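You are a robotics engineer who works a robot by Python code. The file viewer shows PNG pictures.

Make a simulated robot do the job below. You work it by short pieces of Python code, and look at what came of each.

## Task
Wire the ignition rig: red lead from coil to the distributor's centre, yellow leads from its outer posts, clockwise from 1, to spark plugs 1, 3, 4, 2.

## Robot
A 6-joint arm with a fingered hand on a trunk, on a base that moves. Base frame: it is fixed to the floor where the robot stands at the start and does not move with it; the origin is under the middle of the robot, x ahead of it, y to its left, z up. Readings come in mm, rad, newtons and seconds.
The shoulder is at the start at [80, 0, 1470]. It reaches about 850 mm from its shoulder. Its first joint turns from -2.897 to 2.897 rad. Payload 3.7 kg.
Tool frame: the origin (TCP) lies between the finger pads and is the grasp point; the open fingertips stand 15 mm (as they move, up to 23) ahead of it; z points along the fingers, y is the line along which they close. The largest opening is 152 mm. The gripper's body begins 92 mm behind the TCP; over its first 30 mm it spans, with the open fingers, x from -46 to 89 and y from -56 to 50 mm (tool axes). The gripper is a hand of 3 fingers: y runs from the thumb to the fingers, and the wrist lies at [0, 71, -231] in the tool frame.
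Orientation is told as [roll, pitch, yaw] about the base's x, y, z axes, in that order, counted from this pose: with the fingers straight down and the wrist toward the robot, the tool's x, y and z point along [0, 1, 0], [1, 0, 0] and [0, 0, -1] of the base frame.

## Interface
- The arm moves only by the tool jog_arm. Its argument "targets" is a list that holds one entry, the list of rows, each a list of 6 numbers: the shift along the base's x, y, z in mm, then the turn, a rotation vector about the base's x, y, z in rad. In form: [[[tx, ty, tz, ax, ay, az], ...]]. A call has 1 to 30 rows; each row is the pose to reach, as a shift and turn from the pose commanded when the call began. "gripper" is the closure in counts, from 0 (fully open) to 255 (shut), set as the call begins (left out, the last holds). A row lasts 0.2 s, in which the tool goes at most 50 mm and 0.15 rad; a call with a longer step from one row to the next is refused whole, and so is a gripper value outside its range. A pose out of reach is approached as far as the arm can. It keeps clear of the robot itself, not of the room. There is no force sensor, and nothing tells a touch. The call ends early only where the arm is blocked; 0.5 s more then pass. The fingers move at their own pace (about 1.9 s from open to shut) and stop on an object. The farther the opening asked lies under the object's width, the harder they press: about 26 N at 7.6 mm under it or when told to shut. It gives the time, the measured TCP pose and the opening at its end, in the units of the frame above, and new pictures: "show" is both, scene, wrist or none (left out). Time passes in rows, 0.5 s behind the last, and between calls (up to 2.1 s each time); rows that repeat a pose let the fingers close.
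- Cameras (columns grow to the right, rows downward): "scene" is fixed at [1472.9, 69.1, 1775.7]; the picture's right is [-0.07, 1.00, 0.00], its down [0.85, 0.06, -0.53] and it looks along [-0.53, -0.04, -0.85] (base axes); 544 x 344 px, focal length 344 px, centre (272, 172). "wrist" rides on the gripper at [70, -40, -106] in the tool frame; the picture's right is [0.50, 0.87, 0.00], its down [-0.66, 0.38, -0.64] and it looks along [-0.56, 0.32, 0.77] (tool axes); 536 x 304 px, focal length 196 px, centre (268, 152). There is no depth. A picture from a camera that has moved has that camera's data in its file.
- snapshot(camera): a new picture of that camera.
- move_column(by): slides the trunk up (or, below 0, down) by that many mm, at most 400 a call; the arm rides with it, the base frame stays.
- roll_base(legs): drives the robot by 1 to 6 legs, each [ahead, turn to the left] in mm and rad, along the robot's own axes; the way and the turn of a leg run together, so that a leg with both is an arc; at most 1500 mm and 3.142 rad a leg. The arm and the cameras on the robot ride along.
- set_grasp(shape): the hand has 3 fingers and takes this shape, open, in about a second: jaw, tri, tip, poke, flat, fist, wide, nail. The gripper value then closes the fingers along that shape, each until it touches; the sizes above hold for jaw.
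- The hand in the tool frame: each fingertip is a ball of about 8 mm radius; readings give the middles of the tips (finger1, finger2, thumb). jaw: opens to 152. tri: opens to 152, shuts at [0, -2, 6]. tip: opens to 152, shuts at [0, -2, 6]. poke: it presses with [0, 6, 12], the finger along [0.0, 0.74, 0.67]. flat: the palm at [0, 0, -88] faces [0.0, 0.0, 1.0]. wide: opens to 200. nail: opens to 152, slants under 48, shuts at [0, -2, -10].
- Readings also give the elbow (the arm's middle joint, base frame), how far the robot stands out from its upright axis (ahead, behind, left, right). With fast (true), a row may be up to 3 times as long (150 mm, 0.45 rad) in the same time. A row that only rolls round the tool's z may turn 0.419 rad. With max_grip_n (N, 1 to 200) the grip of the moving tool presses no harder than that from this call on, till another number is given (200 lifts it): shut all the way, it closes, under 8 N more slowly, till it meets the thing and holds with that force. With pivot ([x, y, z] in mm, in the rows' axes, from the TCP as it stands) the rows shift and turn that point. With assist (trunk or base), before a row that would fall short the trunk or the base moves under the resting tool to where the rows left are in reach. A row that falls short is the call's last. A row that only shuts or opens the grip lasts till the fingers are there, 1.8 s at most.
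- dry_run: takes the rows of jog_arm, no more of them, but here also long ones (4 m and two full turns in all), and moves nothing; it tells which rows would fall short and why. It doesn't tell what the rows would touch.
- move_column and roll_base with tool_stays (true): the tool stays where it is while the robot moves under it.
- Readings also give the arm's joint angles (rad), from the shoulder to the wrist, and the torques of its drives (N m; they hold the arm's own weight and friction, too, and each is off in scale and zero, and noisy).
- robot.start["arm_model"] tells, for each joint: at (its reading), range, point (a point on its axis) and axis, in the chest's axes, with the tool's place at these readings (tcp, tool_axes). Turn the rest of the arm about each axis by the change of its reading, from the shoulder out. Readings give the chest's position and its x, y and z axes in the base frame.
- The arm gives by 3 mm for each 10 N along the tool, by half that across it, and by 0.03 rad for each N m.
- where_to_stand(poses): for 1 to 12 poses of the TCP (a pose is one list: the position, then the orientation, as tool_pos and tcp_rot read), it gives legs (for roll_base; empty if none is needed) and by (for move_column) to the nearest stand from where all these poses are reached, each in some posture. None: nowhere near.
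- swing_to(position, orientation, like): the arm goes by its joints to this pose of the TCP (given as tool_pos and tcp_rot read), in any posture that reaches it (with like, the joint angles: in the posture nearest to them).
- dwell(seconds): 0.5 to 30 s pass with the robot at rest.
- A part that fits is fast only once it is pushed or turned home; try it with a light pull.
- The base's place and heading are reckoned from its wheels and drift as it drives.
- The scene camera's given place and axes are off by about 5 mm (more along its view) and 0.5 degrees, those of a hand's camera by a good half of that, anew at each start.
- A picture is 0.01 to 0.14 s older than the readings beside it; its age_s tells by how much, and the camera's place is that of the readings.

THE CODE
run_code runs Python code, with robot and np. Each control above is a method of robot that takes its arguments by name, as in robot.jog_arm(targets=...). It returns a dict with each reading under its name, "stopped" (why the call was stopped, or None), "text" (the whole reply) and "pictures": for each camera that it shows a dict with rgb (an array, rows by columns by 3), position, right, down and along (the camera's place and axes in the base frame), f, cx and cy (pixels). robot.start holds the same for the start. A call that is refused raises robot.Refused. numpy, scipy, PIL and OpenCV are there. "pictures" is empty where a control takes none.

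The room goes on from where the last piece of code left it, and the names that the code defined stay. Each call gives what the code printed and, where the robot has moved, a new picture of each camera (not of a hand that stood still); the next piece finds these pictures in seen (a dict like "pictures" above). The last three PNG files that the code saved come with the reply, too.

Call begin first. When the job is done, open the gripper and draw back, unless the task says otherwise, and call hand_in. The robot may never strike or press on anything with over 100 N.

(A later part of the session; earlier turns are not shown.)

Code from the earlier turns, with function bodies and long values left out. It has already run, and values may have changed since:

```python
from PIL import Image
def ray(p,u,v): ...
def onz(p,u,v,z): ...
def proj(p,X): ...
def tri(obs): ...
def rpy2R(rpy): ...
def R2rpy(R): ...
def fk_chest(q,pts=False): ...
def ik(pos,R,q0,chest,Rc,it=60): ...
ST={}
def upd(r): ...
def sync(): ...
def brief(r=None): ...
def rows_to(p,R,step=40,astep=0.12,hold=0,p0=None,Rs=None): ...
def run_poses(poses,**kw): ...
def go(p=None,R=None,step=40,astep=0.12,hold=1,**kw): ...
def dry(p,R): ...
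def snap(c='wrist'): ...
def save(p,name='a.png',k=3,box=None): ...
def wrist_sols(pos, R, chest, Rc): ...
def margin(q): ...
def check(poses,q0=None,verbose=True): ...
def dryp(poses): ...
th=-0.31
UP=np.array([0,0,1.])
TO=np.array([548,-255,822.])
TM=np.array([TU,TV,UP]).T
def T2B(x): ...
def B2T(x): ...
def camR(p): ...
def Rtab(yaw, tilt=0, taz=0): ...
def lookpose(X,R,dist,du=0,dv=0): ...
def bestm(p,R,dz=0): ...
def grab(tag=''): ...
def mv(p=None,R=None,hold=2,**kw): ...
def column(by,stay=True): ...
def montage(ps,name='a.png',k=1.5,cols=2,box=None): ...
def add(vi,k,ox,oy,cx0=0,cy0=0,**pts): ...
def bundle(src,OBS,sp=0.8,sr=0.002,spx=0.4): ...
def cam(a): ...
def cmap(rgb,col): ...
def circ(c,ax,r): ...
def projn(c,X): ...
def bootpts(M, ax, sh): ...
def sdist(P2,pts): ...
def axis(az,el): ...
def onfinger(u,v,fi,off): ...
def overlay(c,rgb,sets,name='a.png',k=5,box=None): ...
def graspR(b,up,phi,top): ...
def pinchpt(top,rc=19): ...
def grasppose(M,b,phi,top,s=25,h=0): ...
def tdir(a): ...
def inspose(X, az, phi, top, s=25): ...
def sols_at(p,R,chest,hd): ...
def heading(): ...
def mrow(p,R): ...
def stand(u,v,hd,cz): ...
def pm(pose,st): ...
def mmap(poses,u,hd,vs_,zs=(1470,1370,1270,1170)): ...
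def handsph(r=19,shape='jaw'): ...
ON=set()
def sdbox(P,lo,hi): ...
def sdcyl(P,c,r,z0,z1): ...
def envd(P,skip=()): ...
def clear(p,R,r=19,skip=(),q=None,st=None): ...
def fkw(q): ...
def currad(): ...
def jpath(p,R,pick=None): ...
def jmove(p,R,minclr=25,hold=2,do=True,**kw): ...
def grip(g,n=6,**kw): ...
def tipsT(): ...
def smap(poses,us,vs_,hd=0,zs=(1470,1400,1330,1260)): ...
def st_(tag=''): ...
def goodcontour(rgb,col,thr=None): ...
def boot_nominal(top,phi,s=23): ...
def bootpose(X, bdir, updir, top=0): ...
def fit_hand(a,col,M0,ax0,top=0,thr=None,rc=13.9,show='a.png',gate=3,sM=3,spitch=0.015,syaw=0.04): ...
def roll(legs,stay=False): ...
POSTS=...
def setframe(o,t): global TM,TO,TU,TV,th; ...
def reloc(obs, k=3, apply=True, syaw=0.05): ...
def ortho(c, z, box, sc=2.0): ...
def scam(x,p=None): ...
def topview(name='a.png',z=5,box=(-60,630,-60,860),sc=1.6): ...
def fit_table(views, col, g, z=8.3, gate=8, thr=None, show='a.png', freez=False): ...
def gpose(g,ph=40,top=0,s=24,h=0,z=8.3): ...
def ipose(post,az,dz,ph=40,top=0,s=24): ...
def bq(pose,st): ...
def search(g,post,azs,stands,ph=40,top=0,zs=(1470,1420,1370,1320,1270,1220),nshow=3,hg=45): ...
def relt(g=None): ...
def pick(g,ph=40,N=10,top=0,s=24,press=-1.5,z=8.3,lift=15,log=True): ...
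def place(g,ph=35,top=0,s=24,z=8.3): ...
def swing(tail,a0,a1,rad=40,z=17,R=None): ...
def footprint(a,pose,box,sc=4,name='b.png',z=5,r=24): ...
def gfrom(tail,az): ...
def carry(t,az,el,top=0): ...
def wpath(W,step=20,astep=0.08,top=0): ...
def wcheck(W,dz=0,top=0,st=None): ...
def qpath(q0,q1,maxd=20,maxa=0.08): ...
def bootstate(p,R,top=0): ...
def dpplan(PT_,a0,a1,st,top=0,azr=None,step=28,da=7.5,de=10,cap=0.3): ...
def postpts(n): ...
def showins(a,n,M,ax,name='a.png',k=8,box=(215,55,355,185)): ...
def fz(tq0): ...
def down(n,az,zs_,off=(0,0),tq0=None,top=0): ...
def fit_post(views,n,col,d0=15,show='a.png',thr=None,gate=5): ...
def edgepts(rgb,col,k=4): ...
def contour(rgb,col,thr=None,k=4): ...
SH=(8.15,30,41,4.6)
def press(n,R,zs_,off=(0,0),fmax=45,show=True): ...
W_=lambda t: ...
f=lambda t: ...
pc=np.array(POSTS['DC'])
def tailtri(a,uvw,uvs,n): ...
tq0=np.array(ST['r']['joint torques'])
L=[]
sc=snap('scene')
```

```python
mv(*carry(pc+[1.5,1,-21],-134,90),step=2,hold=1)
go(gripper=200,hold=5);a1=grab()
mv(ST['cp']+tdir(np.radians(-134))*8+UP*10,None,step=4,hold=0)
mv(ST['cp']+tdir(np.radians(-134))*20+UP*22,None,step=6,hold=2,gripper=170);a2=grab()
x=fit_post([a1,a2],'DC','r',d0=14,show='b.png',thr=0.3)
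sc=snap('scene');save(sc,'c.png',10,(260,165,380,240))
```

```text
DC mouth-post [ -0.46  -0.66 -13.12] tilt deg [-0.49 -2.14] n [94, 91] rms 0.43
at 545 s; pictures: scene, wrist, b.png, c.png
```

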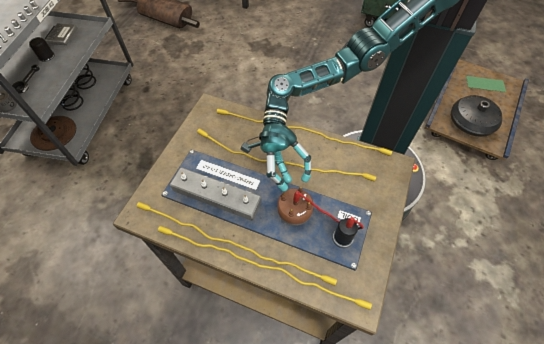

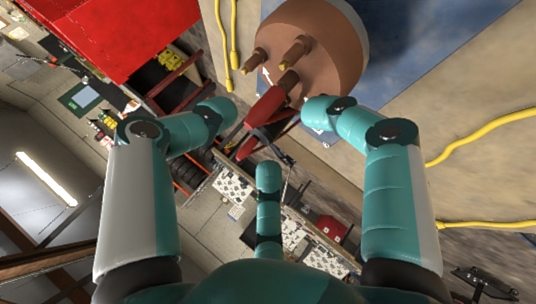

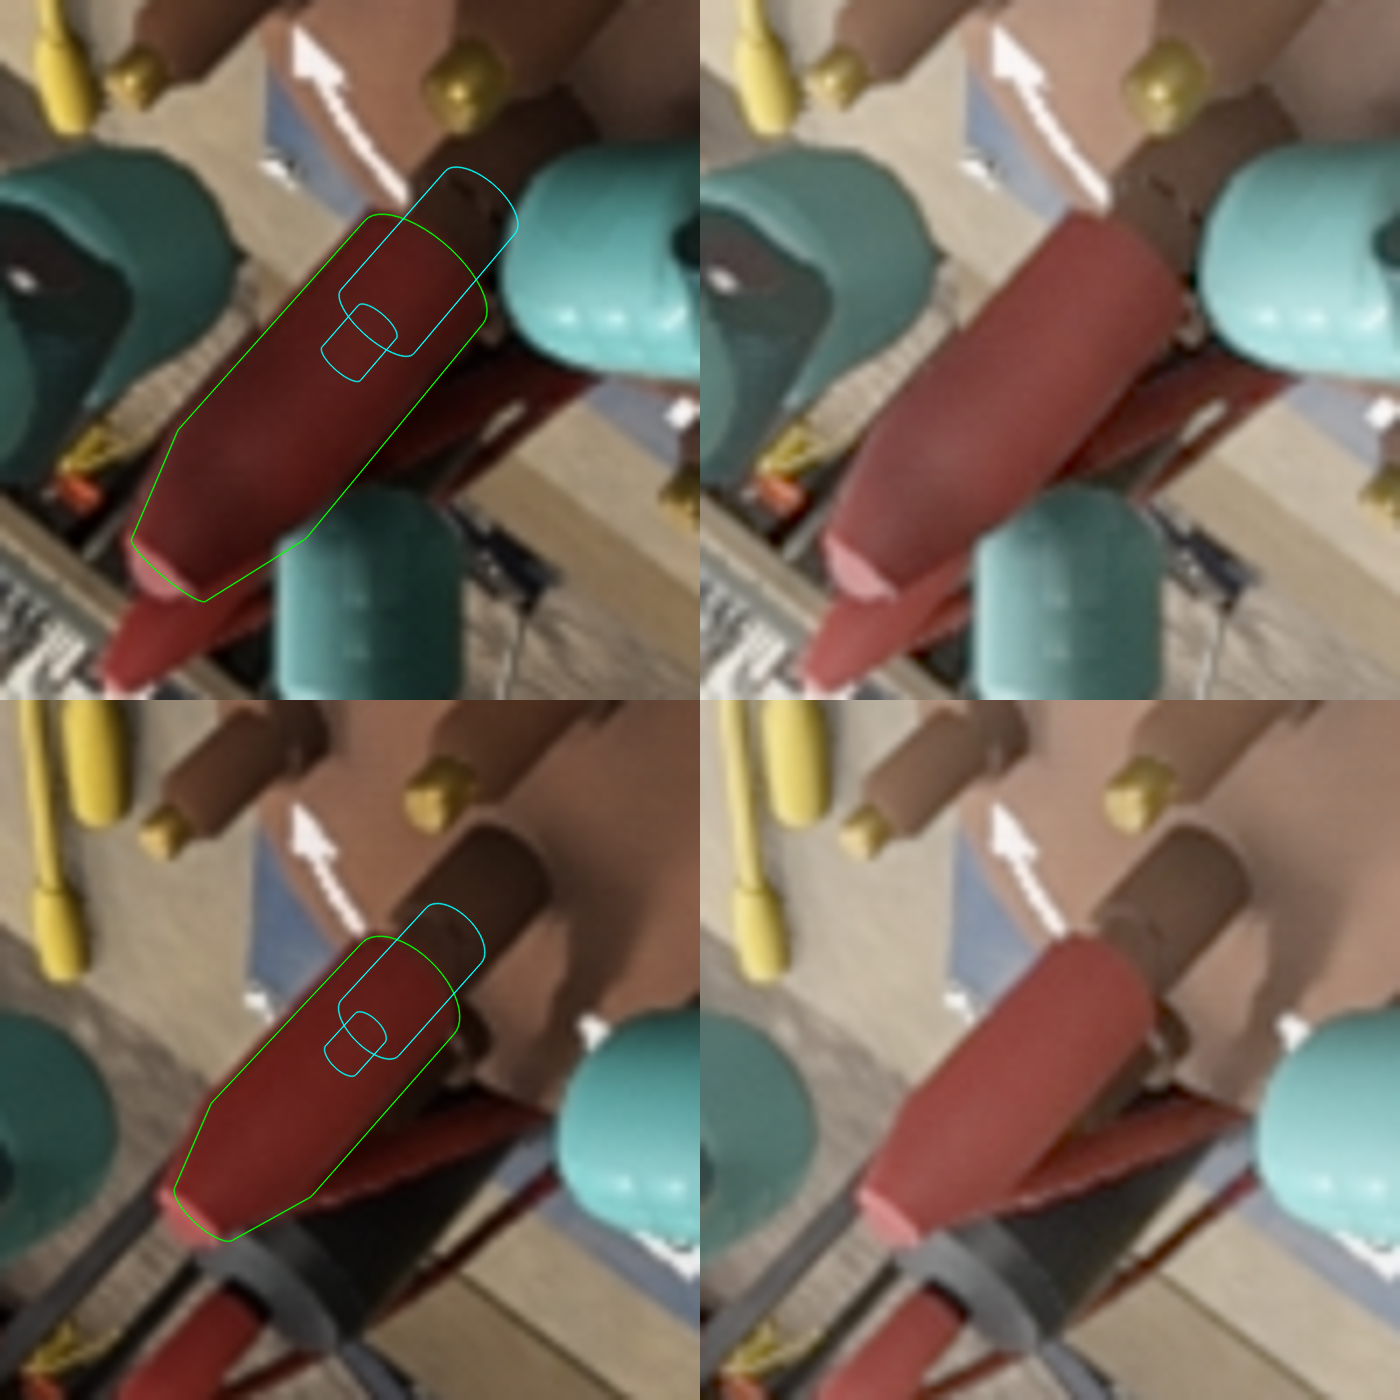

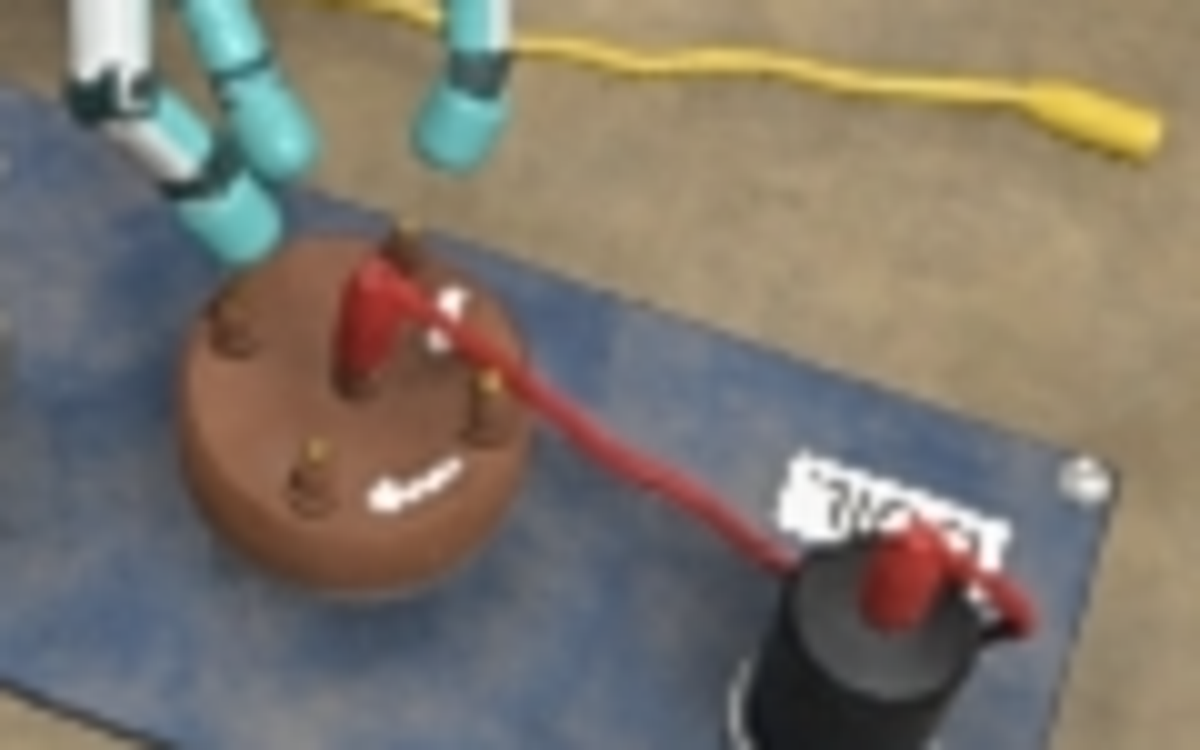

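```python
ON.add('DC')
def pressopts(n,yaws,dzs=(40,0,-40,-80,-120),tl=0):
    pc=np.array(POSTS[n])
    for yaw in yaws:
        o=[]
        for dz in dzs:
            st=(ST['chest']+[0,0,dz],heading());r=[bq((T2B(pc+[0,0,z]),Rtab(yaw,tl,0)),st) for z in (15,80)]
            o.append('%d: %.2f'%(dz,min(r[0][0],r[1][0]))+(' q7 %.1f'%r[0][1][6] if r[0][1] is not None else ''))
        print('%.2f'%yaw,o)
mv(ST['cp']+tdir(np.radians(-134))*10+UP*40,None,step=12,hold=0)
print(ST['chest'],ST['q'])
pressopts('DC',(-2.094,-2.4,-2.7,2.094,1.8))
```

```text
[ 470.9  536.6 1360. ] [ 0.82  0.8   0.    0.91  1.13 -1.09  2.66]
-2.09 ['40: -1.00', '0: -1.00', '-40: -1.00', '-80: -1.00', '-120: -1.00']
-2.40 ['40: -1.00', '0: -1.00', '-40: -1.00', '-80: -1.00', '-120: 0.40 q7 1.9']
-2.70 ['40: -1.00', '0: -1.00', '-40: 0.55 q7 2.2', '-80: 0.49 q7 2.2', '-120: 0.43 q7 2.3']
2.09 ['40: -1.00', '0: 0.52 q7 -2.3', '-40: 0.54 q7 -2.4', '-80: 0.50 q7 -2.4', '-120: 0.46 q7 -2.5']
1.80 ['40: -1.00', '0: -1.00', '-40: 0.39 q7 -2.0', '-80: 0.47 q7 -2.1', '-120: 0.41 q7 -2.2']
at 547 s; pictures: scene, wrist
```

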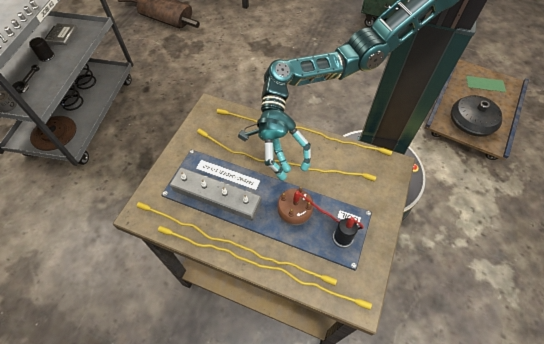

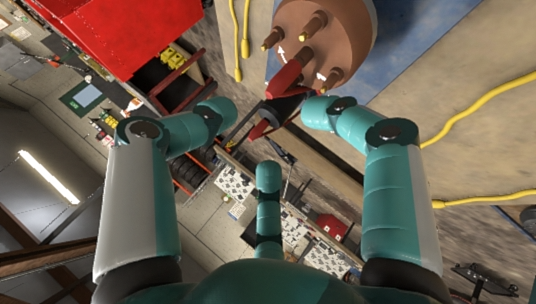

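```python
def hover(n,R,col,d0=14,z=52,thr=None):
    pc=np.array(POSTS[n]);mv(T2B(pc+[0,0,z]),R,hold=3,step=10);a=grab();c=cam(a)
    M=T2B(pc+[0,0,-d0]);b=projn(c,M+UP*30)[0].astype(int);box=(b[0]-55,b[1]-55,b[0]+55,b[1]+45)
    overlay(c,(255*(a['rgb']/255.)**0.7).astype(np.uint8),[(bootpts(M,UP,SH),(0,255,0),True),(circ(M+UP*SH[2],UP,SH[3]),(0,255,0),True)],'a.png',9,box)
    ST['hov']=(c,box,n,d0);print('tool-post',B2T(ST['p'])-pc,'cmd',B2T(ST['cp'])-pc)
def tailat(X,Y):
    c,box,n,d0=ST['hov'];pc=np.array(POSTS[n]);t=B2T(onz(c,X/9+box[0],Y/9+box[1],TO[2]+pc[2]-d0+SH[2]))-pc;print('tail',t);return t[:2]
Rv=Rtab(-2.7,0,0)
column(-50);grip(150,2)
mv(T2B(pc+[0,0,95]),Rv,hold=0,step=20)
hover('DC',Rv,'r',13)
```

```text
tool-post [ 0.17  0.26 50.85] cmd [ 0.  0. 52.]
at 553 s; pictures: scene, wrist, a.png
```

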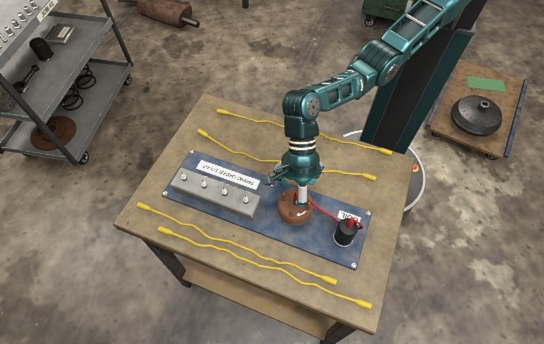

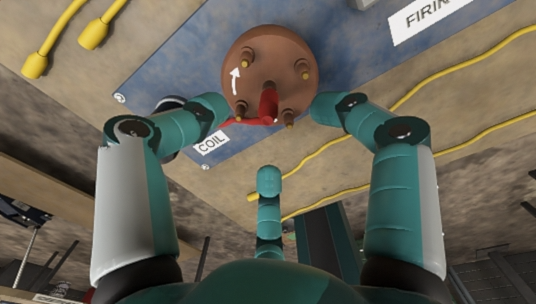

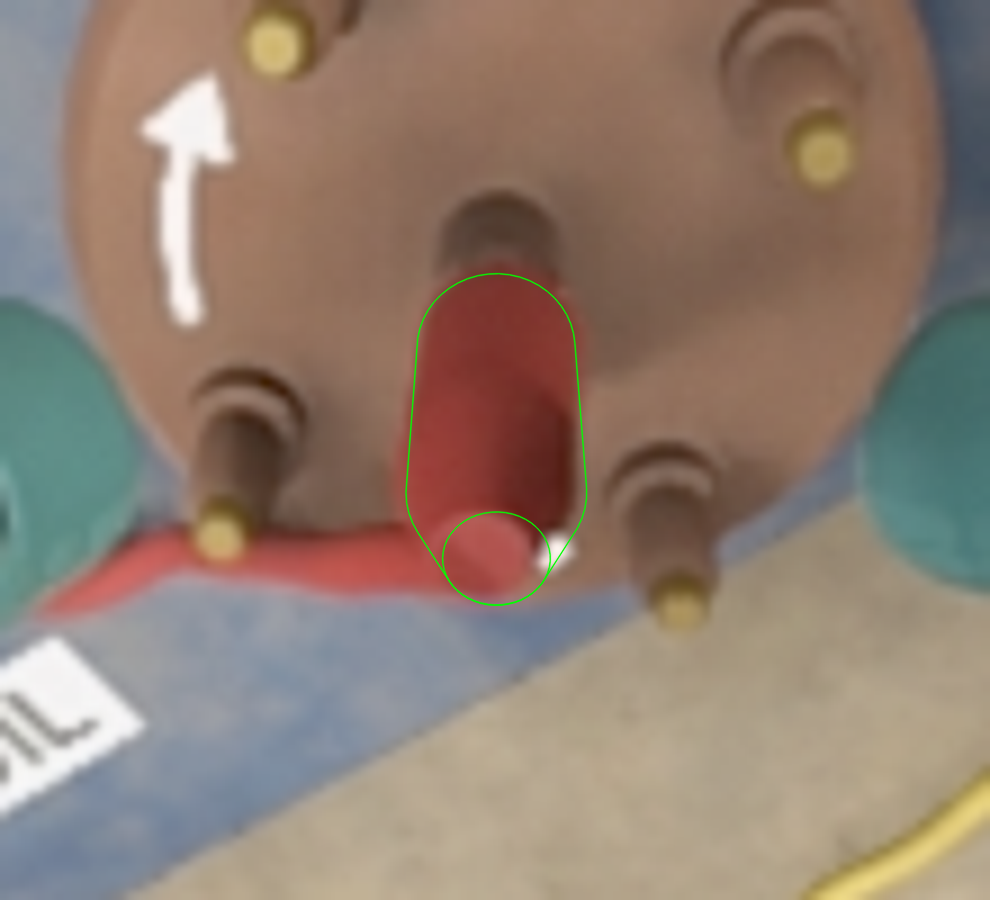

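```python
brief()
```

```text
pos [1030.1, 112.8, 990.7] rot [-0.006, 0.002, -2.998] gap 62.1 q [0.518, 1.11, 0.0, 0.714, 0.555, -1.393, 2.234] stop None
at 553 s; pictures: none, as the robot has not moved
```

```python
off=tailat(486,558)
grip(255,9,max_grip_n=200)
tq=press('DC',Rv,[43,39,36,33,30,27,24,21],off=off)
```

```text
tail [ 0.63  0.66 28.  ]
z 43 err [-1.4 -0.5  0. ] F [0. 0. 0.] tips mean [-0.9  0.6 36.5] r [5.8 6.6 6.3]
z 39 err [-0.3  0.1  1.7] F [0.3 0.  2.4] tips mean [ 0.2  1.2 34.2] r [5.8 6.6 6.3]
z 36 err [ 1.3 -0.2  4.1] F [ 0.  -0.5  5.8] tips mean [ 1.7  0.9 33.6] r [5.8 6.6 6.3]
z 33 err [ 0.8 -0.6  7.8] F [-0.3 -0.6  8.2] tips mean [ 1.3  0.5 34.3] r [5.8 6.6 6.3]
z 30 err [ 0.6 -0.9 10.3] F [-0.6 -0.5 10.4] tips mean [ 1.3  0.1 34.3] r [5.8 6.6 6.5]
z 27 err [ 1.3 -0.2 12.5] F [-0.3 -1.1 12.1] tips mean [ 1.9  0.8 33.5] r [5.8 6.6 6.5]
z 24 err [ 0.8 -1.  14.9] F [-0.9 -0.9 15.7] tips mean [ 1.  -0.3 33.1] r [5.8 6.6 4.9]
z 21 err [ 0.4 -0.8 12.2] F [-2.7 -0.7 15.4] tips mean [ 0.6 -0.1 27.4] r [5.8 6.6 4.9]
at 563 s; pictures: scene, wrist, a.png
```

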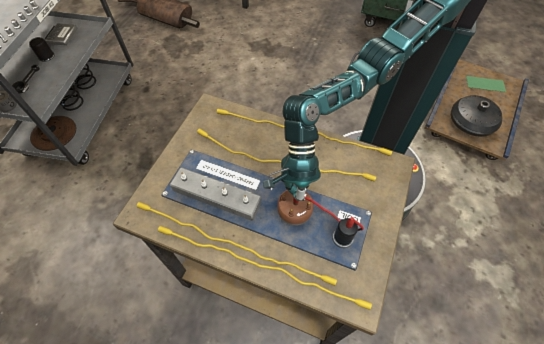

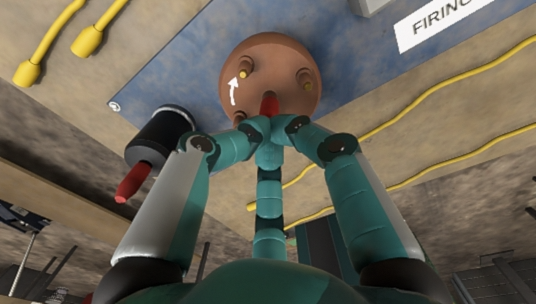

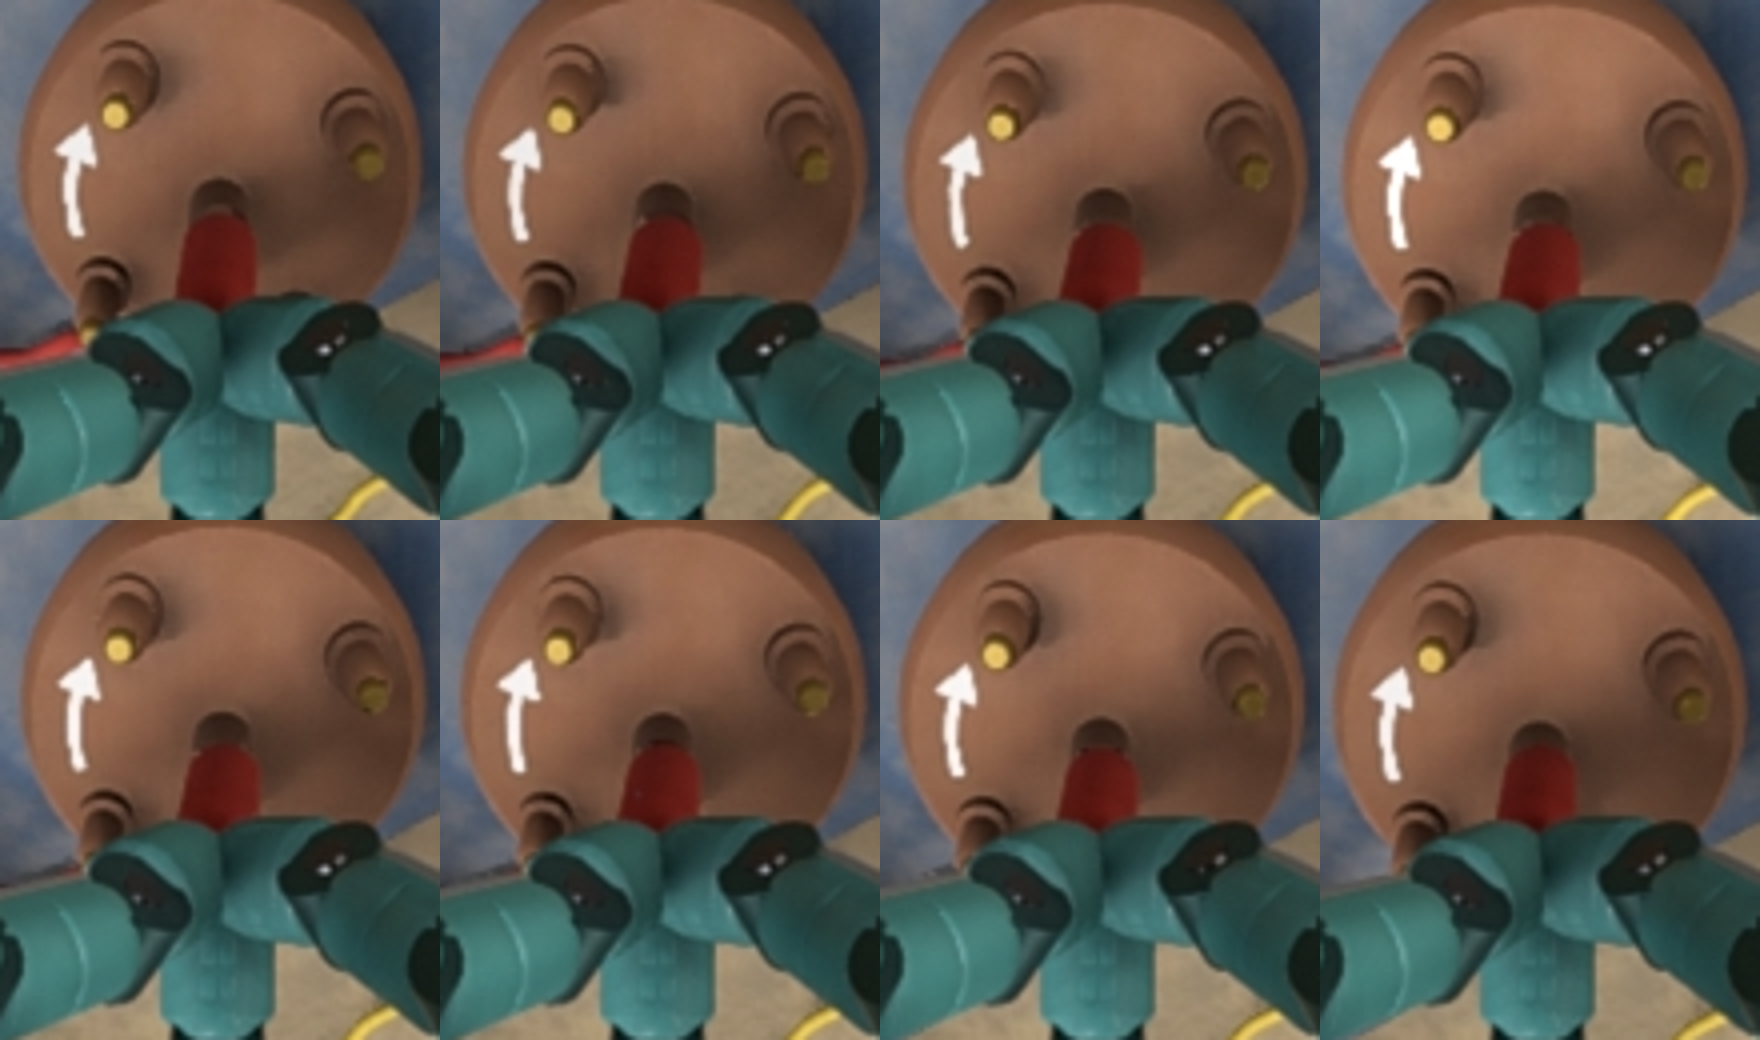

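```python
pc=np.array(POSTS['DC'])
for z in (26,30,34,38):
    mv(T2B(pc+[*off,z]),Rv,step=4,hold=1);print(z,((ST['p']-ST['cp'])@TM).round(1),(tipsT().mean(0)-pc).round(1))
mv(T2B(pc+[*off,55]),Rv,step=6,hold=1)
grip(150,5)
hover('DC',Rv,'r',d0=20)
```

```text
26 [ 0.3 -0.9  7.3] [ 0.5 -0.2 27.5]
30 [-0.2 -0.6  3.6] [-0.   0.1 27.8]
34 [-2.  -0.4 -0.3] [-1.6  0.8 27.5]
38 [-0.2  0.5 -2.3] [ 0.5  1.1 29.5]
tool-post [ 1.02  0.21 53.15] cmd [ 0.  0. 52.]
at 571 s; pictures: scene, wrist, a.png
```

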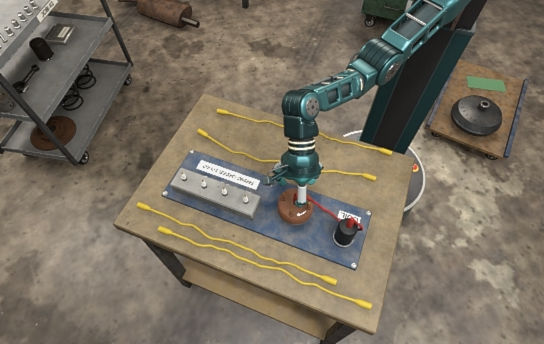

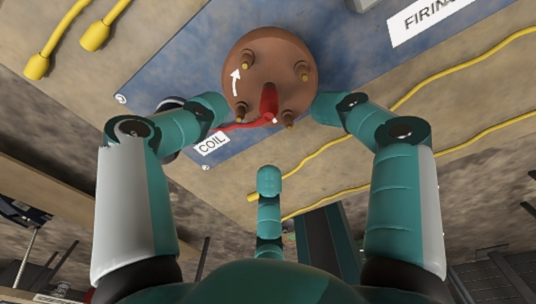

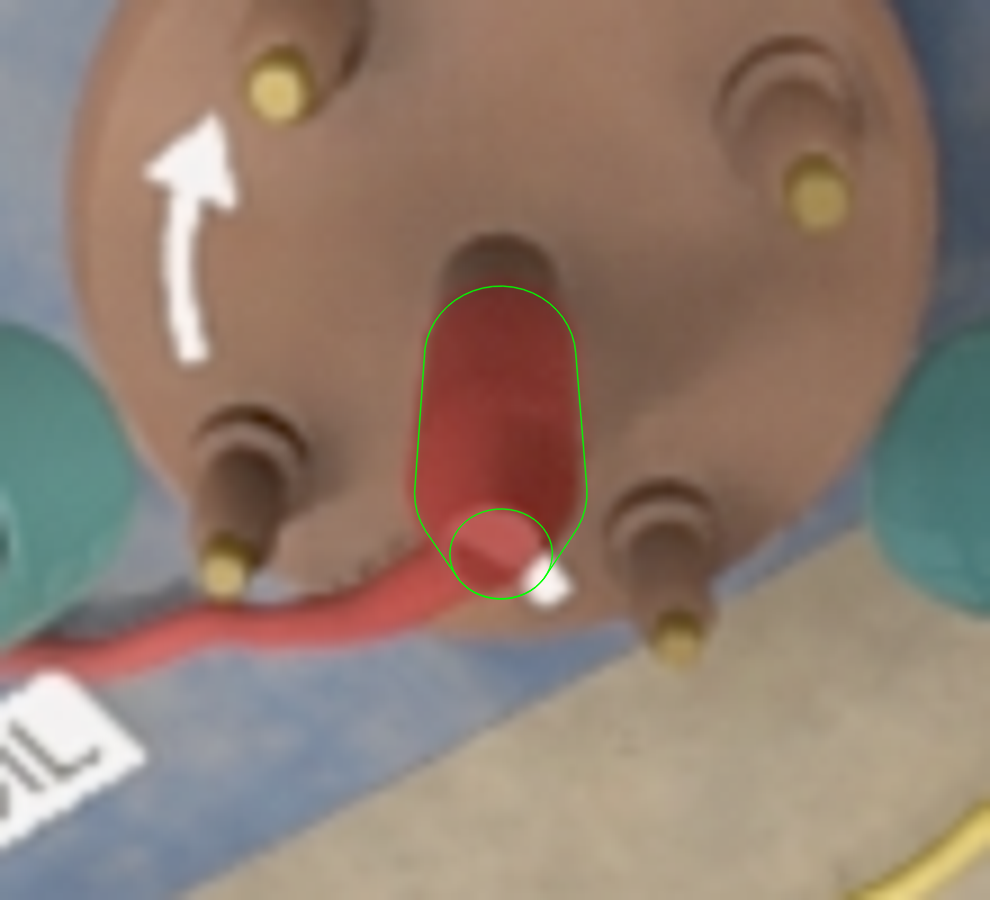

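```python
mv(T2B(pc+[0,0,120]),Rv,step=20,hold=1)
```

```text
at 572 s; pictures: scene, wrist
```

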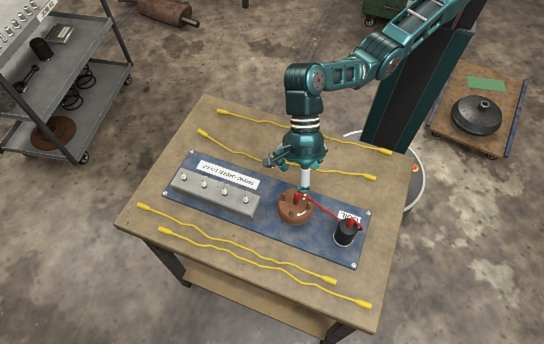

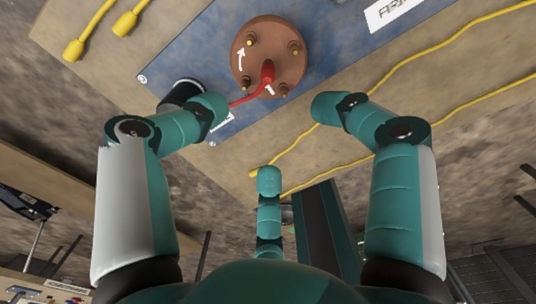

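```python
topview()
a=grab();Image.fromarray(ortho(cam(a),5,(-60,630,-60,860),1.6)).save('b.png')
print(B2T(ST['chest']),heading()-th)
```

```text
[-307.91  729.44  486.25] 0.030986506728450713
at 572 s; pictures: a.png, b.png
```

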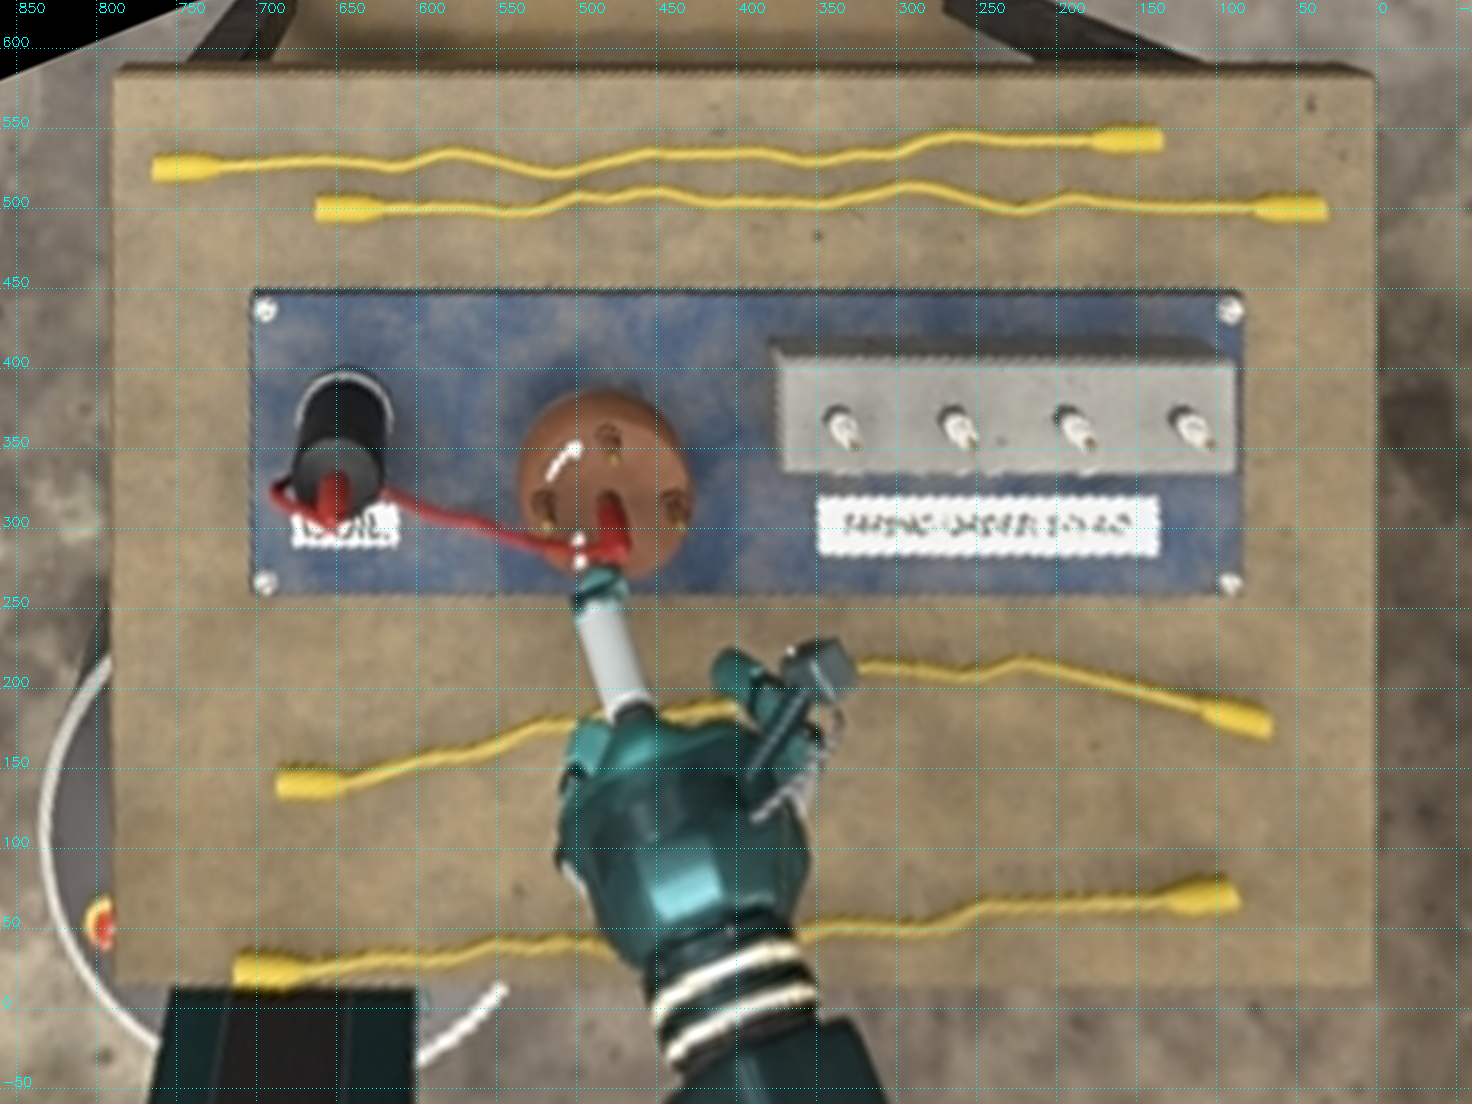

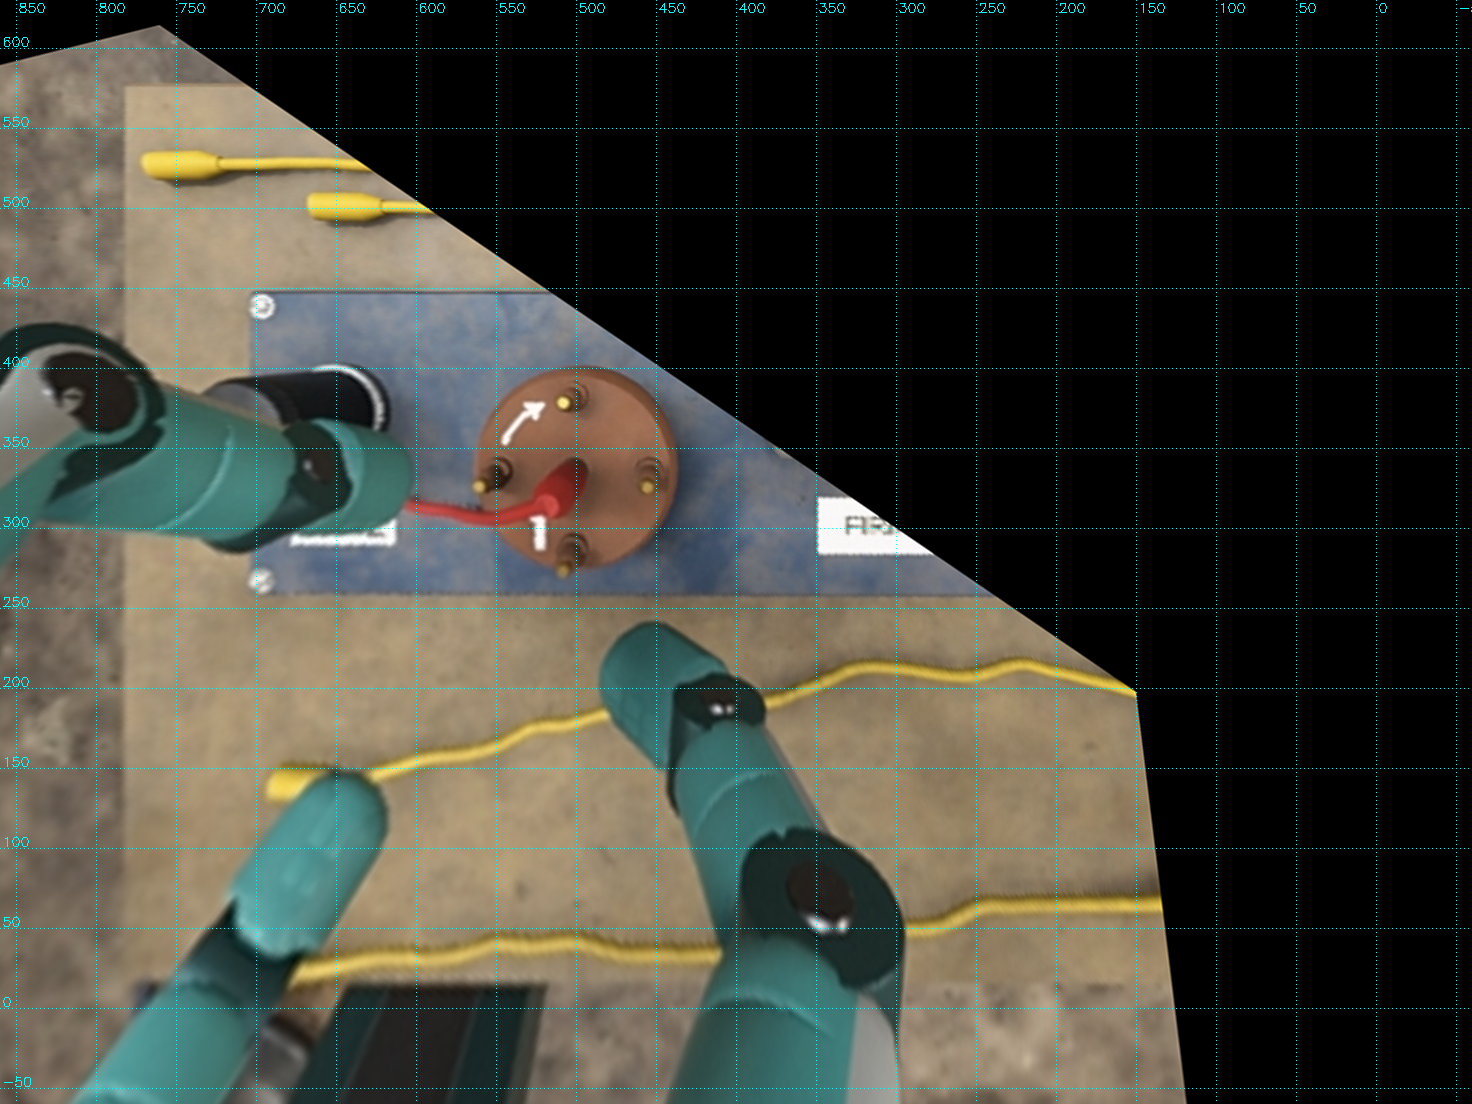

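```python
gL=np.array([139,690,91.]);gR=np.array([178,66,-104.])
stands=[(-305,v,0) for v in range(50,800,50)]
import time;t0=time.time()
print('B: left->DN');search(gL,'DN',[135,150,165,180],stands)
print('B: right->P1');search(gR,'P1',[200,225,240,255],stands)
print('A: right->DN');search(gR,'DN',[200,225],stands)
print('A: left->P1');search(gL,'P1',[135,180,225],stands)
print(time.time()-t0)
for post,azs in (('DN',(120,135,150,165,180,210,225,240)),('P1',(120,150,180,210,240,260))):
    print(post,[(az,clear(*ipose(post,az,-16),17,skip=(post,))[:2],clear(*ipose(post,az,-16),24,skip=(post,))[:2]) for az in azs])
```

```text
B: left->DN
DN 135 m 0.01 at (-305, 450, 0, 1420) [-0.15  0.52  0.69  0.48 -1.78 -0.7 ] [-0.44  0.82  0.35 -1.09 -1.67 -0.44]
DN 150 m 0.12 at (-305, 300, 0, 1370) [-0.46  0.66  0.63  0.63 -1.69 -0.4 ] [-0.68  0.89  0.4  -1.12 -1.72 -0.56]
DN 150 m 0.09 at (-305, 400, 0, 1420) [-0.26  0.59  0.55  0.53 -1.68 -0.64] [-0.52  0.6   0.8  -1.17 -1.61 -0.72]
DN 150 m 0.01 at (-305, 450, 0, 1420) [-0.15  0.52  0.69  0.48 -1.78 -0.7 ] [-0.42  0.5   0.99 -1.18 -1.56 -0.84]
DN 165 m 0.12 at (-305, 300, 0, 1370) [-0.46  0.66  0.63  0.63 -1.69 -0.4 ] [-0.66  0.58  1.02 -1.18 -1.59 -0.96]
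DN 165 m 0.12 at (-305, 150, 0, 1220) [-0.7   0.97  0.59  0.72 -1.75 -0.04] [-0.87  1.11  0.51 -1.18 -1.78 -0.89]
DN 165 m 0.09 at (-305, 400, 0, 1420) [-0.26  0.59  0.55  0.53 -1.68 -0.64] [-0.48  0.4   1.15 -1.18 -1.39 -0.98]
DN 180 m 0.12 at (-305, 300, 0, 1370) [-0.46  0.66  0.63  0.63 -1.69 -0.4 ] [-0.61  0.42  1.31 -1.13 -1.35 -1.2 ]
DN 180 m 0.12 at (-305, 150, 0, 1220) [-0.7   0.97  0.59  0.72 -1.75 -0.04] [-0.84  0.84  1.09 -1.18 -1.63 -1.29]
DN 180 m 0.09 at (-305, 400, 0, 1420) [-0.26  0.59  0.55  0.53 -1.68 -0.64] [-0.4   0.26  1.36 -1.1  -1.11 -1.2 ]
B: right->P1
P1 200 m 0.62 at (-305, 400, 0, 1270) [ 0.36  0.37  1.54 -0.33 -1.24  2.23] [ 0.14  0.42  1.61 -0.2  -0.86 -2.3 ]
P1 200 m 0.60 at (-305, 350, 0, 1320) [ 0.25  0.3   1.45 -0.43 -1.14  2.4 ] [ 0.02  0.37  1.49 -0.39 -0.73 -2.09]
P1 200 m 0.56 at (-305, 450, 0, 1320) [ 0.47  0.42  1.27 -0.3  -1.    2.19] [ 0.25  0.41  1.42 -0.07 -0.66 -2.42]
P1 225 m 0.36 at (-305, 200, 0, 1270) [-0.14  0.3   1.64 -0.6  -1.49  2.64] [-0.14  0.48  1.5   0.   -0.8  -2.5 ]
P1 225 m 0.36 at (-305, 250, 0, 1270) [-0.01  0.29  1.66 -0.54 -1.43  2.53] [-0.03  0.47  1.53  0.14 -0.82 -2.64]
P1 225 m 0.28 at (-305, 300, 0, 1220) [ 0.12  0.34  1.78 -0.46 -1.52  2.35] [ 0.09  0.52  1.63  0.25 -0.99 -2.72]
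P1 240 m 0.37 at (-305, 500, 0, 1320) [ 0.57  0.5   1.12 -0.23 -0.91  2.1 ] [ 0.54  0.94  0.4   1.25 -0.91  2.23]
P1 240 m 0.33 at (-305, 350, 0, 1420) [ 0.25  0.36  0.97 -0.58 -0.77  2.65] [ 0.27  0.77  0.36  1.51 -0.62  2.  ]
P1 240 m 0.30 at (-305, 400, 0, 1370) [ 0.36  0.36  1.16 -0.41 -0.89  2.39] [ 0.37  0.7   0.71  1.18 -0.77  2.39]
P1 255 m 0.37 at (-305, 350, 0, 1320) [ 0.25  0.3   1.45 -0.43 -1.14  2.4 ] [ 0.31  0.82  0.67  1.16 -0.99  2.38]
P1 255 m 0.35 at (-305, 300, 0, 1370) [ 0.12  0.28  1.29 -0.54 -1.04  2.62] [ 0.22  0.86  0.38  1.34 -0.83  2.12]
P1 255 m 0.34 at (-305, 450, 0, 1220) [ 0.47  0.46  1.57 -0.25 -1.34  2.09] [ 0.48  1.    0.67  1.11 -1.22  2.48]
A: right->DN
DN 200 m 0.68 at (-305, 450, 0, 1370) [ 0.47  0.44  1.04 -0.35 -0.8   2.28] [-0.1   0.15  1.71 -0.53 -0.78 -1.95]
DN 200 m 0.62 at (-305, 400, 0, 1370) [ 0.36  0.36  1.16 -0.41 -0.89  2.39] [-0.24  0.18  1.67 -0.68 -0.85 -1.79]
DN 200 m 0.60 at (-305, 350, 0, 1320) [ 0.25  0.3   1.45 -0.43 -1.14  2.4 ] [-0.37  0.25  1.76 -0.72 -1.05 -1.8 ]
DN 225 m 0.51 at (-305, 350, 0, 1270) [ 0.25  0.32  1.61 -0.4  -1.31  2.33] [-0.14  0.31  1.88  0.   -1.01 -2.5 ]
DN 225 m 0.50 at (-305, 300, 0, 1270) [ 0.12  0.29  1.65 -0.47 -1.37  2.43] [-0.27  0.33  1.84 -0.14 -1.   -2.37]
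DN 225 m 0.44 at (-305, 250, 0, 1270) [-0.01  0.29  1.66 -0.54 -1.43  2.53] [-0.39  0.38  1.77 -0.28 -1.   -2.24]
A: left->P1
P1 135 none
P1 180 m 0.12 at (-305, 300, 0, 1370) [-0.46  0.66  0.63  0.63 -1.69 -0.4 ] [-0.25  0.44  1.18 -1.05 -0.98 -1.28]
P1 180 m 0.12 at (-305, 150, 0, 1220) [-0.7   0.97  0.59  0.72 -1.75 -0.04] [-0.55  0.7   1.29 -1.06 -1.41 -1.46]
P1 180 m 0.09 at (-305, 400, 0, 1420) [-0.26  0.59  0.55  0.53 -1.68 -0.64] [-0.02  0.42  1.03 -1.11 -0.7  -1.21]
P1 225 m 0.12 at (-305, 150, 0, 1220) [-0.7   0.97  0.59  0.72 -1.75 -0.04] [-0.25  0.56  1.56 -0.12 -0.95 -2.38]
P1 225 m 0.08 at (-305, 250, 0, 1320) [-0.55  0.7   0.75  0.67 -1.77 -0.23] [-0.03  0.43  1.39  0.17 -0.65 -2.68]
P1 225 m 0.08 at (-305, 200, 0, 1270) [-0.63  0.81  0.74  0.7  -1.79 -0.11] [-0.14  0.48  1.5   0.   -0.8  -2.5 ]
1.6616294384002686
DN [(120, (4.1, 'DC'), (0.9, 'DC')), (135, (10.2, 'DC'), (6.2, 'DC')), (150, (12.2, 'cap'), (9.5, 'cap')), (165, (12.4, 'cap'), (10.2, 'cap')), (180, (12.5, 'cap'), (10.5, 'cap')), (210, (12.2, 'cap'), (9.5, 'cap')), (225, (10.2, 'DC'), (6.2, 'DC')), (240, (4.1, 'DC'), (0.9, 'DC'))]
P1 [(120, (11.2, 'DR'), (10.5, 'DR')), (150, (16.9, 'block'), (12.4, 'block')), (180, (16.9, 'block'), (12.4, 'block')), (210, (16.9, 'block'), (12.4, 'block')), (240, (16.9, 'block'), (12.4, 'block')), (260, (-3.6, 'P2'), (-4.8, 'P2'))]
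at 572 s; pictures: none, as the robot has not moved
```

```python
for az0 in (75,60,45):
    print('boot az',az0);search(gfrom((139,650),az0),'DN',[140,155],stands)
print('top2');search(gL,'DN',[140,160],stands,top=2)
search(gR,'P1',[235,245],stands,nshow=8)
```

```text
boot az 75
DN 140 m 0.13 at (-305, 550, 0, 1470) [ 0.12  0.46  0.57  0.47 -1.62 -0.78] [-0.24  0.59  0.61 -1.2  -1.44 -0.58]
DN 140 m 0.10 at (-305, 600, 0, 1470) [ 0.25  0.54  0.41  0.4  -1.59 -0.9 ] [-0.13  0.54  0.71 -1.23 -1.36 -0.66]
DN 140 m 0.08 at (-305, 450, 0, 1420) [-0.13  0.33  1.02  0.61 -1.77 -0.41] [-0.44  0.66  0.68 -1.14 -1.67 -0.63]
DN 155 m 0.35 at (-305, 400, 0, 1470) [-0.26  0.55  0.39  0.67 -1.37 -0.56] [-0.51  0.64  0.51 -1.2  -1.43 -0.53]
DN 155 m 0.27 at (-305, 350, 0, 1420) [-0.37  0.44  0.84  0.69 -1.57 -0.27] [-0.6   0.66  0.69 -1.17 -1.59 -0.68]
DN 155 m 0.26 at (-305, 450, 0, 1470) [-0.13  0.47  0.57  0.6  -1.51 -0.59] [-0.41  0.5   0.78 -1.21 -1.39 -0.68]
boot az 60
DN 140 m 0.21 at (-305, 450, 0, 1420) [-0.14  0.19  1.22  0.7  -1.66 -0.15] [-0.44  0.66  0.68 -1.14 -1.67 -0.63]
DN 140 m 0.20 at (-305, 550, 0, 1470) [ 0.14  0.27  0.9   0.6  -1.63 -0.52] [-0.24  0.59  0.61 -1.2  -1.44 -0.58]
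DN 140 m 0.13 at (-305, 600, 0, 1470) [ 0.28  0.31  0.83  0.53 -1.67 -0.64] [-0.13  0.54  0.71 -1.23 -1.36 -0.66]
DN 155 m 0.44 at (-305, 400, 0, 1470) [-0.28  0.31  0.83  0.75 -1.37 -0.23] [-0.51  0.64  0.51 -1.2  -1.43 -0.53]
DN 155 m 0.37 at (-305, 450, 0, 1470) [-0.14  0.27  0.9   0.7  -1.47 -0.31] [-0.41  0.5   0.78 -1.21 -1.39 -0.68]
DN 155 m 0.31 at (-305, 350, 0, 1420) [-0.41  0.29  1.09  0.75 -1.45  0.01] [-0.6   0.66  0.69 -1.17 -1.59 -0.68]
boot az 45
DN 140 m 0.33 at (-305, 550, 0, 1470) [ 0.13  0.13  1.11  0.7  -1.52 -0.28] [-0.24  0.59  0.61 -1.2  -1.44 -0.58]
DN 140 m 0.29 at (-305, 500, 0, 1420) [-0.03  0.06  1.4   0.73 -1.59 -0.01] [-0.34  0.56  0.88 -1.17 -1.62 -0.76]
DN 140 m 0.24 at (-305, 600, 0, 1470) [ 0.28  0.16  1.06  0.64 -1.6  -0.4 ] [-0.13  0.54  0.71 -1.23 -1.36 -0.66]
DN 155 m 0.51 at (-305, 450, 0, 1470) [-0.19  0.14  1.09  0.77 -1.32 -0.05] [-0.41  0.5   0.78 -1.21 -1.39 -0.68]
DN 155 m 0.44 at (-305, 400, 0, 1470) [-0.34  0.18  1.03  0.79 -1.21  0.04] [-0.51  0.64  0.51 -1.2  -1.43 -0.53]
DN 155 m 0.43 at (-305, 500, 0, 1470) [-0.03  0.12  1.12  0.74 -1.43 -0.16] [-0.3   0.42  0.92 -1.22 -1.31 -0.78]
top2
DN 140 m 0.23 at (-305, 250, 0, 1370) [-0.49  0.55  0.49  1.82 -1.17  0.99] [-0.59  0.92  0.61 -0.   -1.53  1.28]
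DN 140 m 0.12 at (-305, 300, 0, 1370) [-0.37  0.42  0.74  1.72 -1.25  1.13] [-0.51  0.77  0.92 -0.   -1.69  1.2 ]
DN 140 m 0.11 at (-305, 200, 0, 1270) [-0.59  0.46  1.08  1.59 -1.    1.53] [-0.66  1.09  0.63 -0.   -1.72  1.35]
DN 160 m 0.10 at (-305, 150, 0, 1270) [-0.67  0.58  0.86  1.67 -0.92  1.4 ] [-0.7   1.07  0.67 -0.   -1.74  1.05]
DN 160 m 0.09 at (-305, 250, 0, 1370) [-0.49  0.55  0.49  1.82 -1.17  0.99] [-0.55  0.75  0.97 -0.   -1.72  0.9 ]
DN 160 m 0.06 at (-305, 200, 0, 1320) [-0.59  0.52  0.77  1.75 -1.03  1.24] [-0.63  0.88  0.88 -0.   -1.77  0.98]
P1 235 m 0.31 at (-305, 450, 0, 1370) [ 0.47  0.44  1.04 -0.35 -0.8   2.28] [ 0.45  0.73  0.65  1.2  -0.75  2.36]
P1 235 m 0.28 at (-305, 550, 0, 1270) [ 0.66  0.61  1.12 -0.15 -1.    1.97] [ 0.61  0.93  0.64  1.1  -0.98  2.49]
P1 235 m 0.27 at (-305, 500, 0, 1320) [ 0.57  0.5   1.12 -0.23 -0.91  2.1 ] [ 0.53  0.8   0.71  1.11 -0.88  2.47]
P1 235 m 0.27 at (-305, 400, 0, 1420) [ 0.36  0.42  0.86 -0.52 -0.67  2.54] [ 0.35  0.8   0.3   1.56 -0.61  1.94]
P1 235 m 0.26 at (-305, 150, 0, 1270) [-0.26  0.33  1.6  -0.65 -1.54  2.74] [-0.18  0.54  1.39  0.18 -0.76 -2.68]
P1 235 m 0.25 at (-305, 200, 0, 1220) [-0.14  0.34  1.77 -0.59 -1.63  2.54] [-0.07  0.57  1.54  0.28 -0.96 -2.75]
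P1 235 m 0.24 at (-305, 350, 0, 1420) [ 0.25  0.36  0.97 -0.58 -0.77  2.65] [ 0.25  0.63  0.64  1.3  -0.54  2.29]
P1 235 m 0.17 at (-305, 100, 0, 1220) [-0.38  0.41  1.66 -0.69 -1.72  2.73] [-0.28  0.62  1.44  0.04 -0.88 -2.53]
P1 245 m 0.41 at (-305, 400, 0, 1370) [ 0.36  0.36  1.16 -0.41 -0.89  2.39] [ 0.38  0.83  0.45  1.31 -0.82  2.17]
P1 245 m 0.38 at (-305, 450, 0, 1320) [ 0.47  0.42  1.27 -0.3  -1.    2.19] [ 0.47  0.86  0.59  1.18 -0.96  2.34]
P1 245 m 0.38 at (-305, 500, 0, 1270) [ 0.57  0.51  1.3  -0.21 -1.1   2.05] [ 0.55  0.97  0.54  1.16 -1.06  2.37]
P1 245 m 0.30 at (-305, 350, 0, 1370) [ 0.25  0.31  1.24 -0.48 -0.97  2.5 ] [ 0.29  0.7   0.72  1.17 -0.78  2.39]
P1 245 m 0.18 at (-305, 300, 0, 1370) [ 0.12  0.28  1.29 -0.54 -1.04  2.62] [ 0.19  0.63  0.84  1.08 -0.72  2.54]
P1 245 m 0.17 at (-305, 100, 0, 1220) [-0.38  0.41  1.66 -0.69 -1.72  2.73] [-0.22  0.67  1.35  0.32 -0.88 -2.81]
P1 245 m 0.15 at (-305, 50, 0, 1220) [-0.48  0.47  1.56 -0.73 -1.75  2.84] [-0.32  0.71  1.27  0.22 -0.82 -2.71]
P1 245 m 0.11 at (-305, 250, 0, 1420) [-0.01  0.31  1.05 -0.68 -0.94  2.89] [ 0.09  0.71  0.48  1.44 -0.54  2.13]
at 572 s; pictures: none, as the robot has not moved
```

```python
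column(1468-ST['chest'][2],stay=False);print(ST['chest'],B2T(ST['p']))
hd=heading()-th
roll([[0,-np.pi/2-hd],[250,0],[0,np.pi/2]])
```

```text
[ 470.   536.8 1464.9] [349.83 489.24 398.15]
base [-318.26  473.01  642.75] hd -0.010 tool [329.47 206.04 398.55] q [ 0.52  1.19  0.    0.82  0.55 -1.55  2.33] None
at 585 s; pictures: scene, wrist
```

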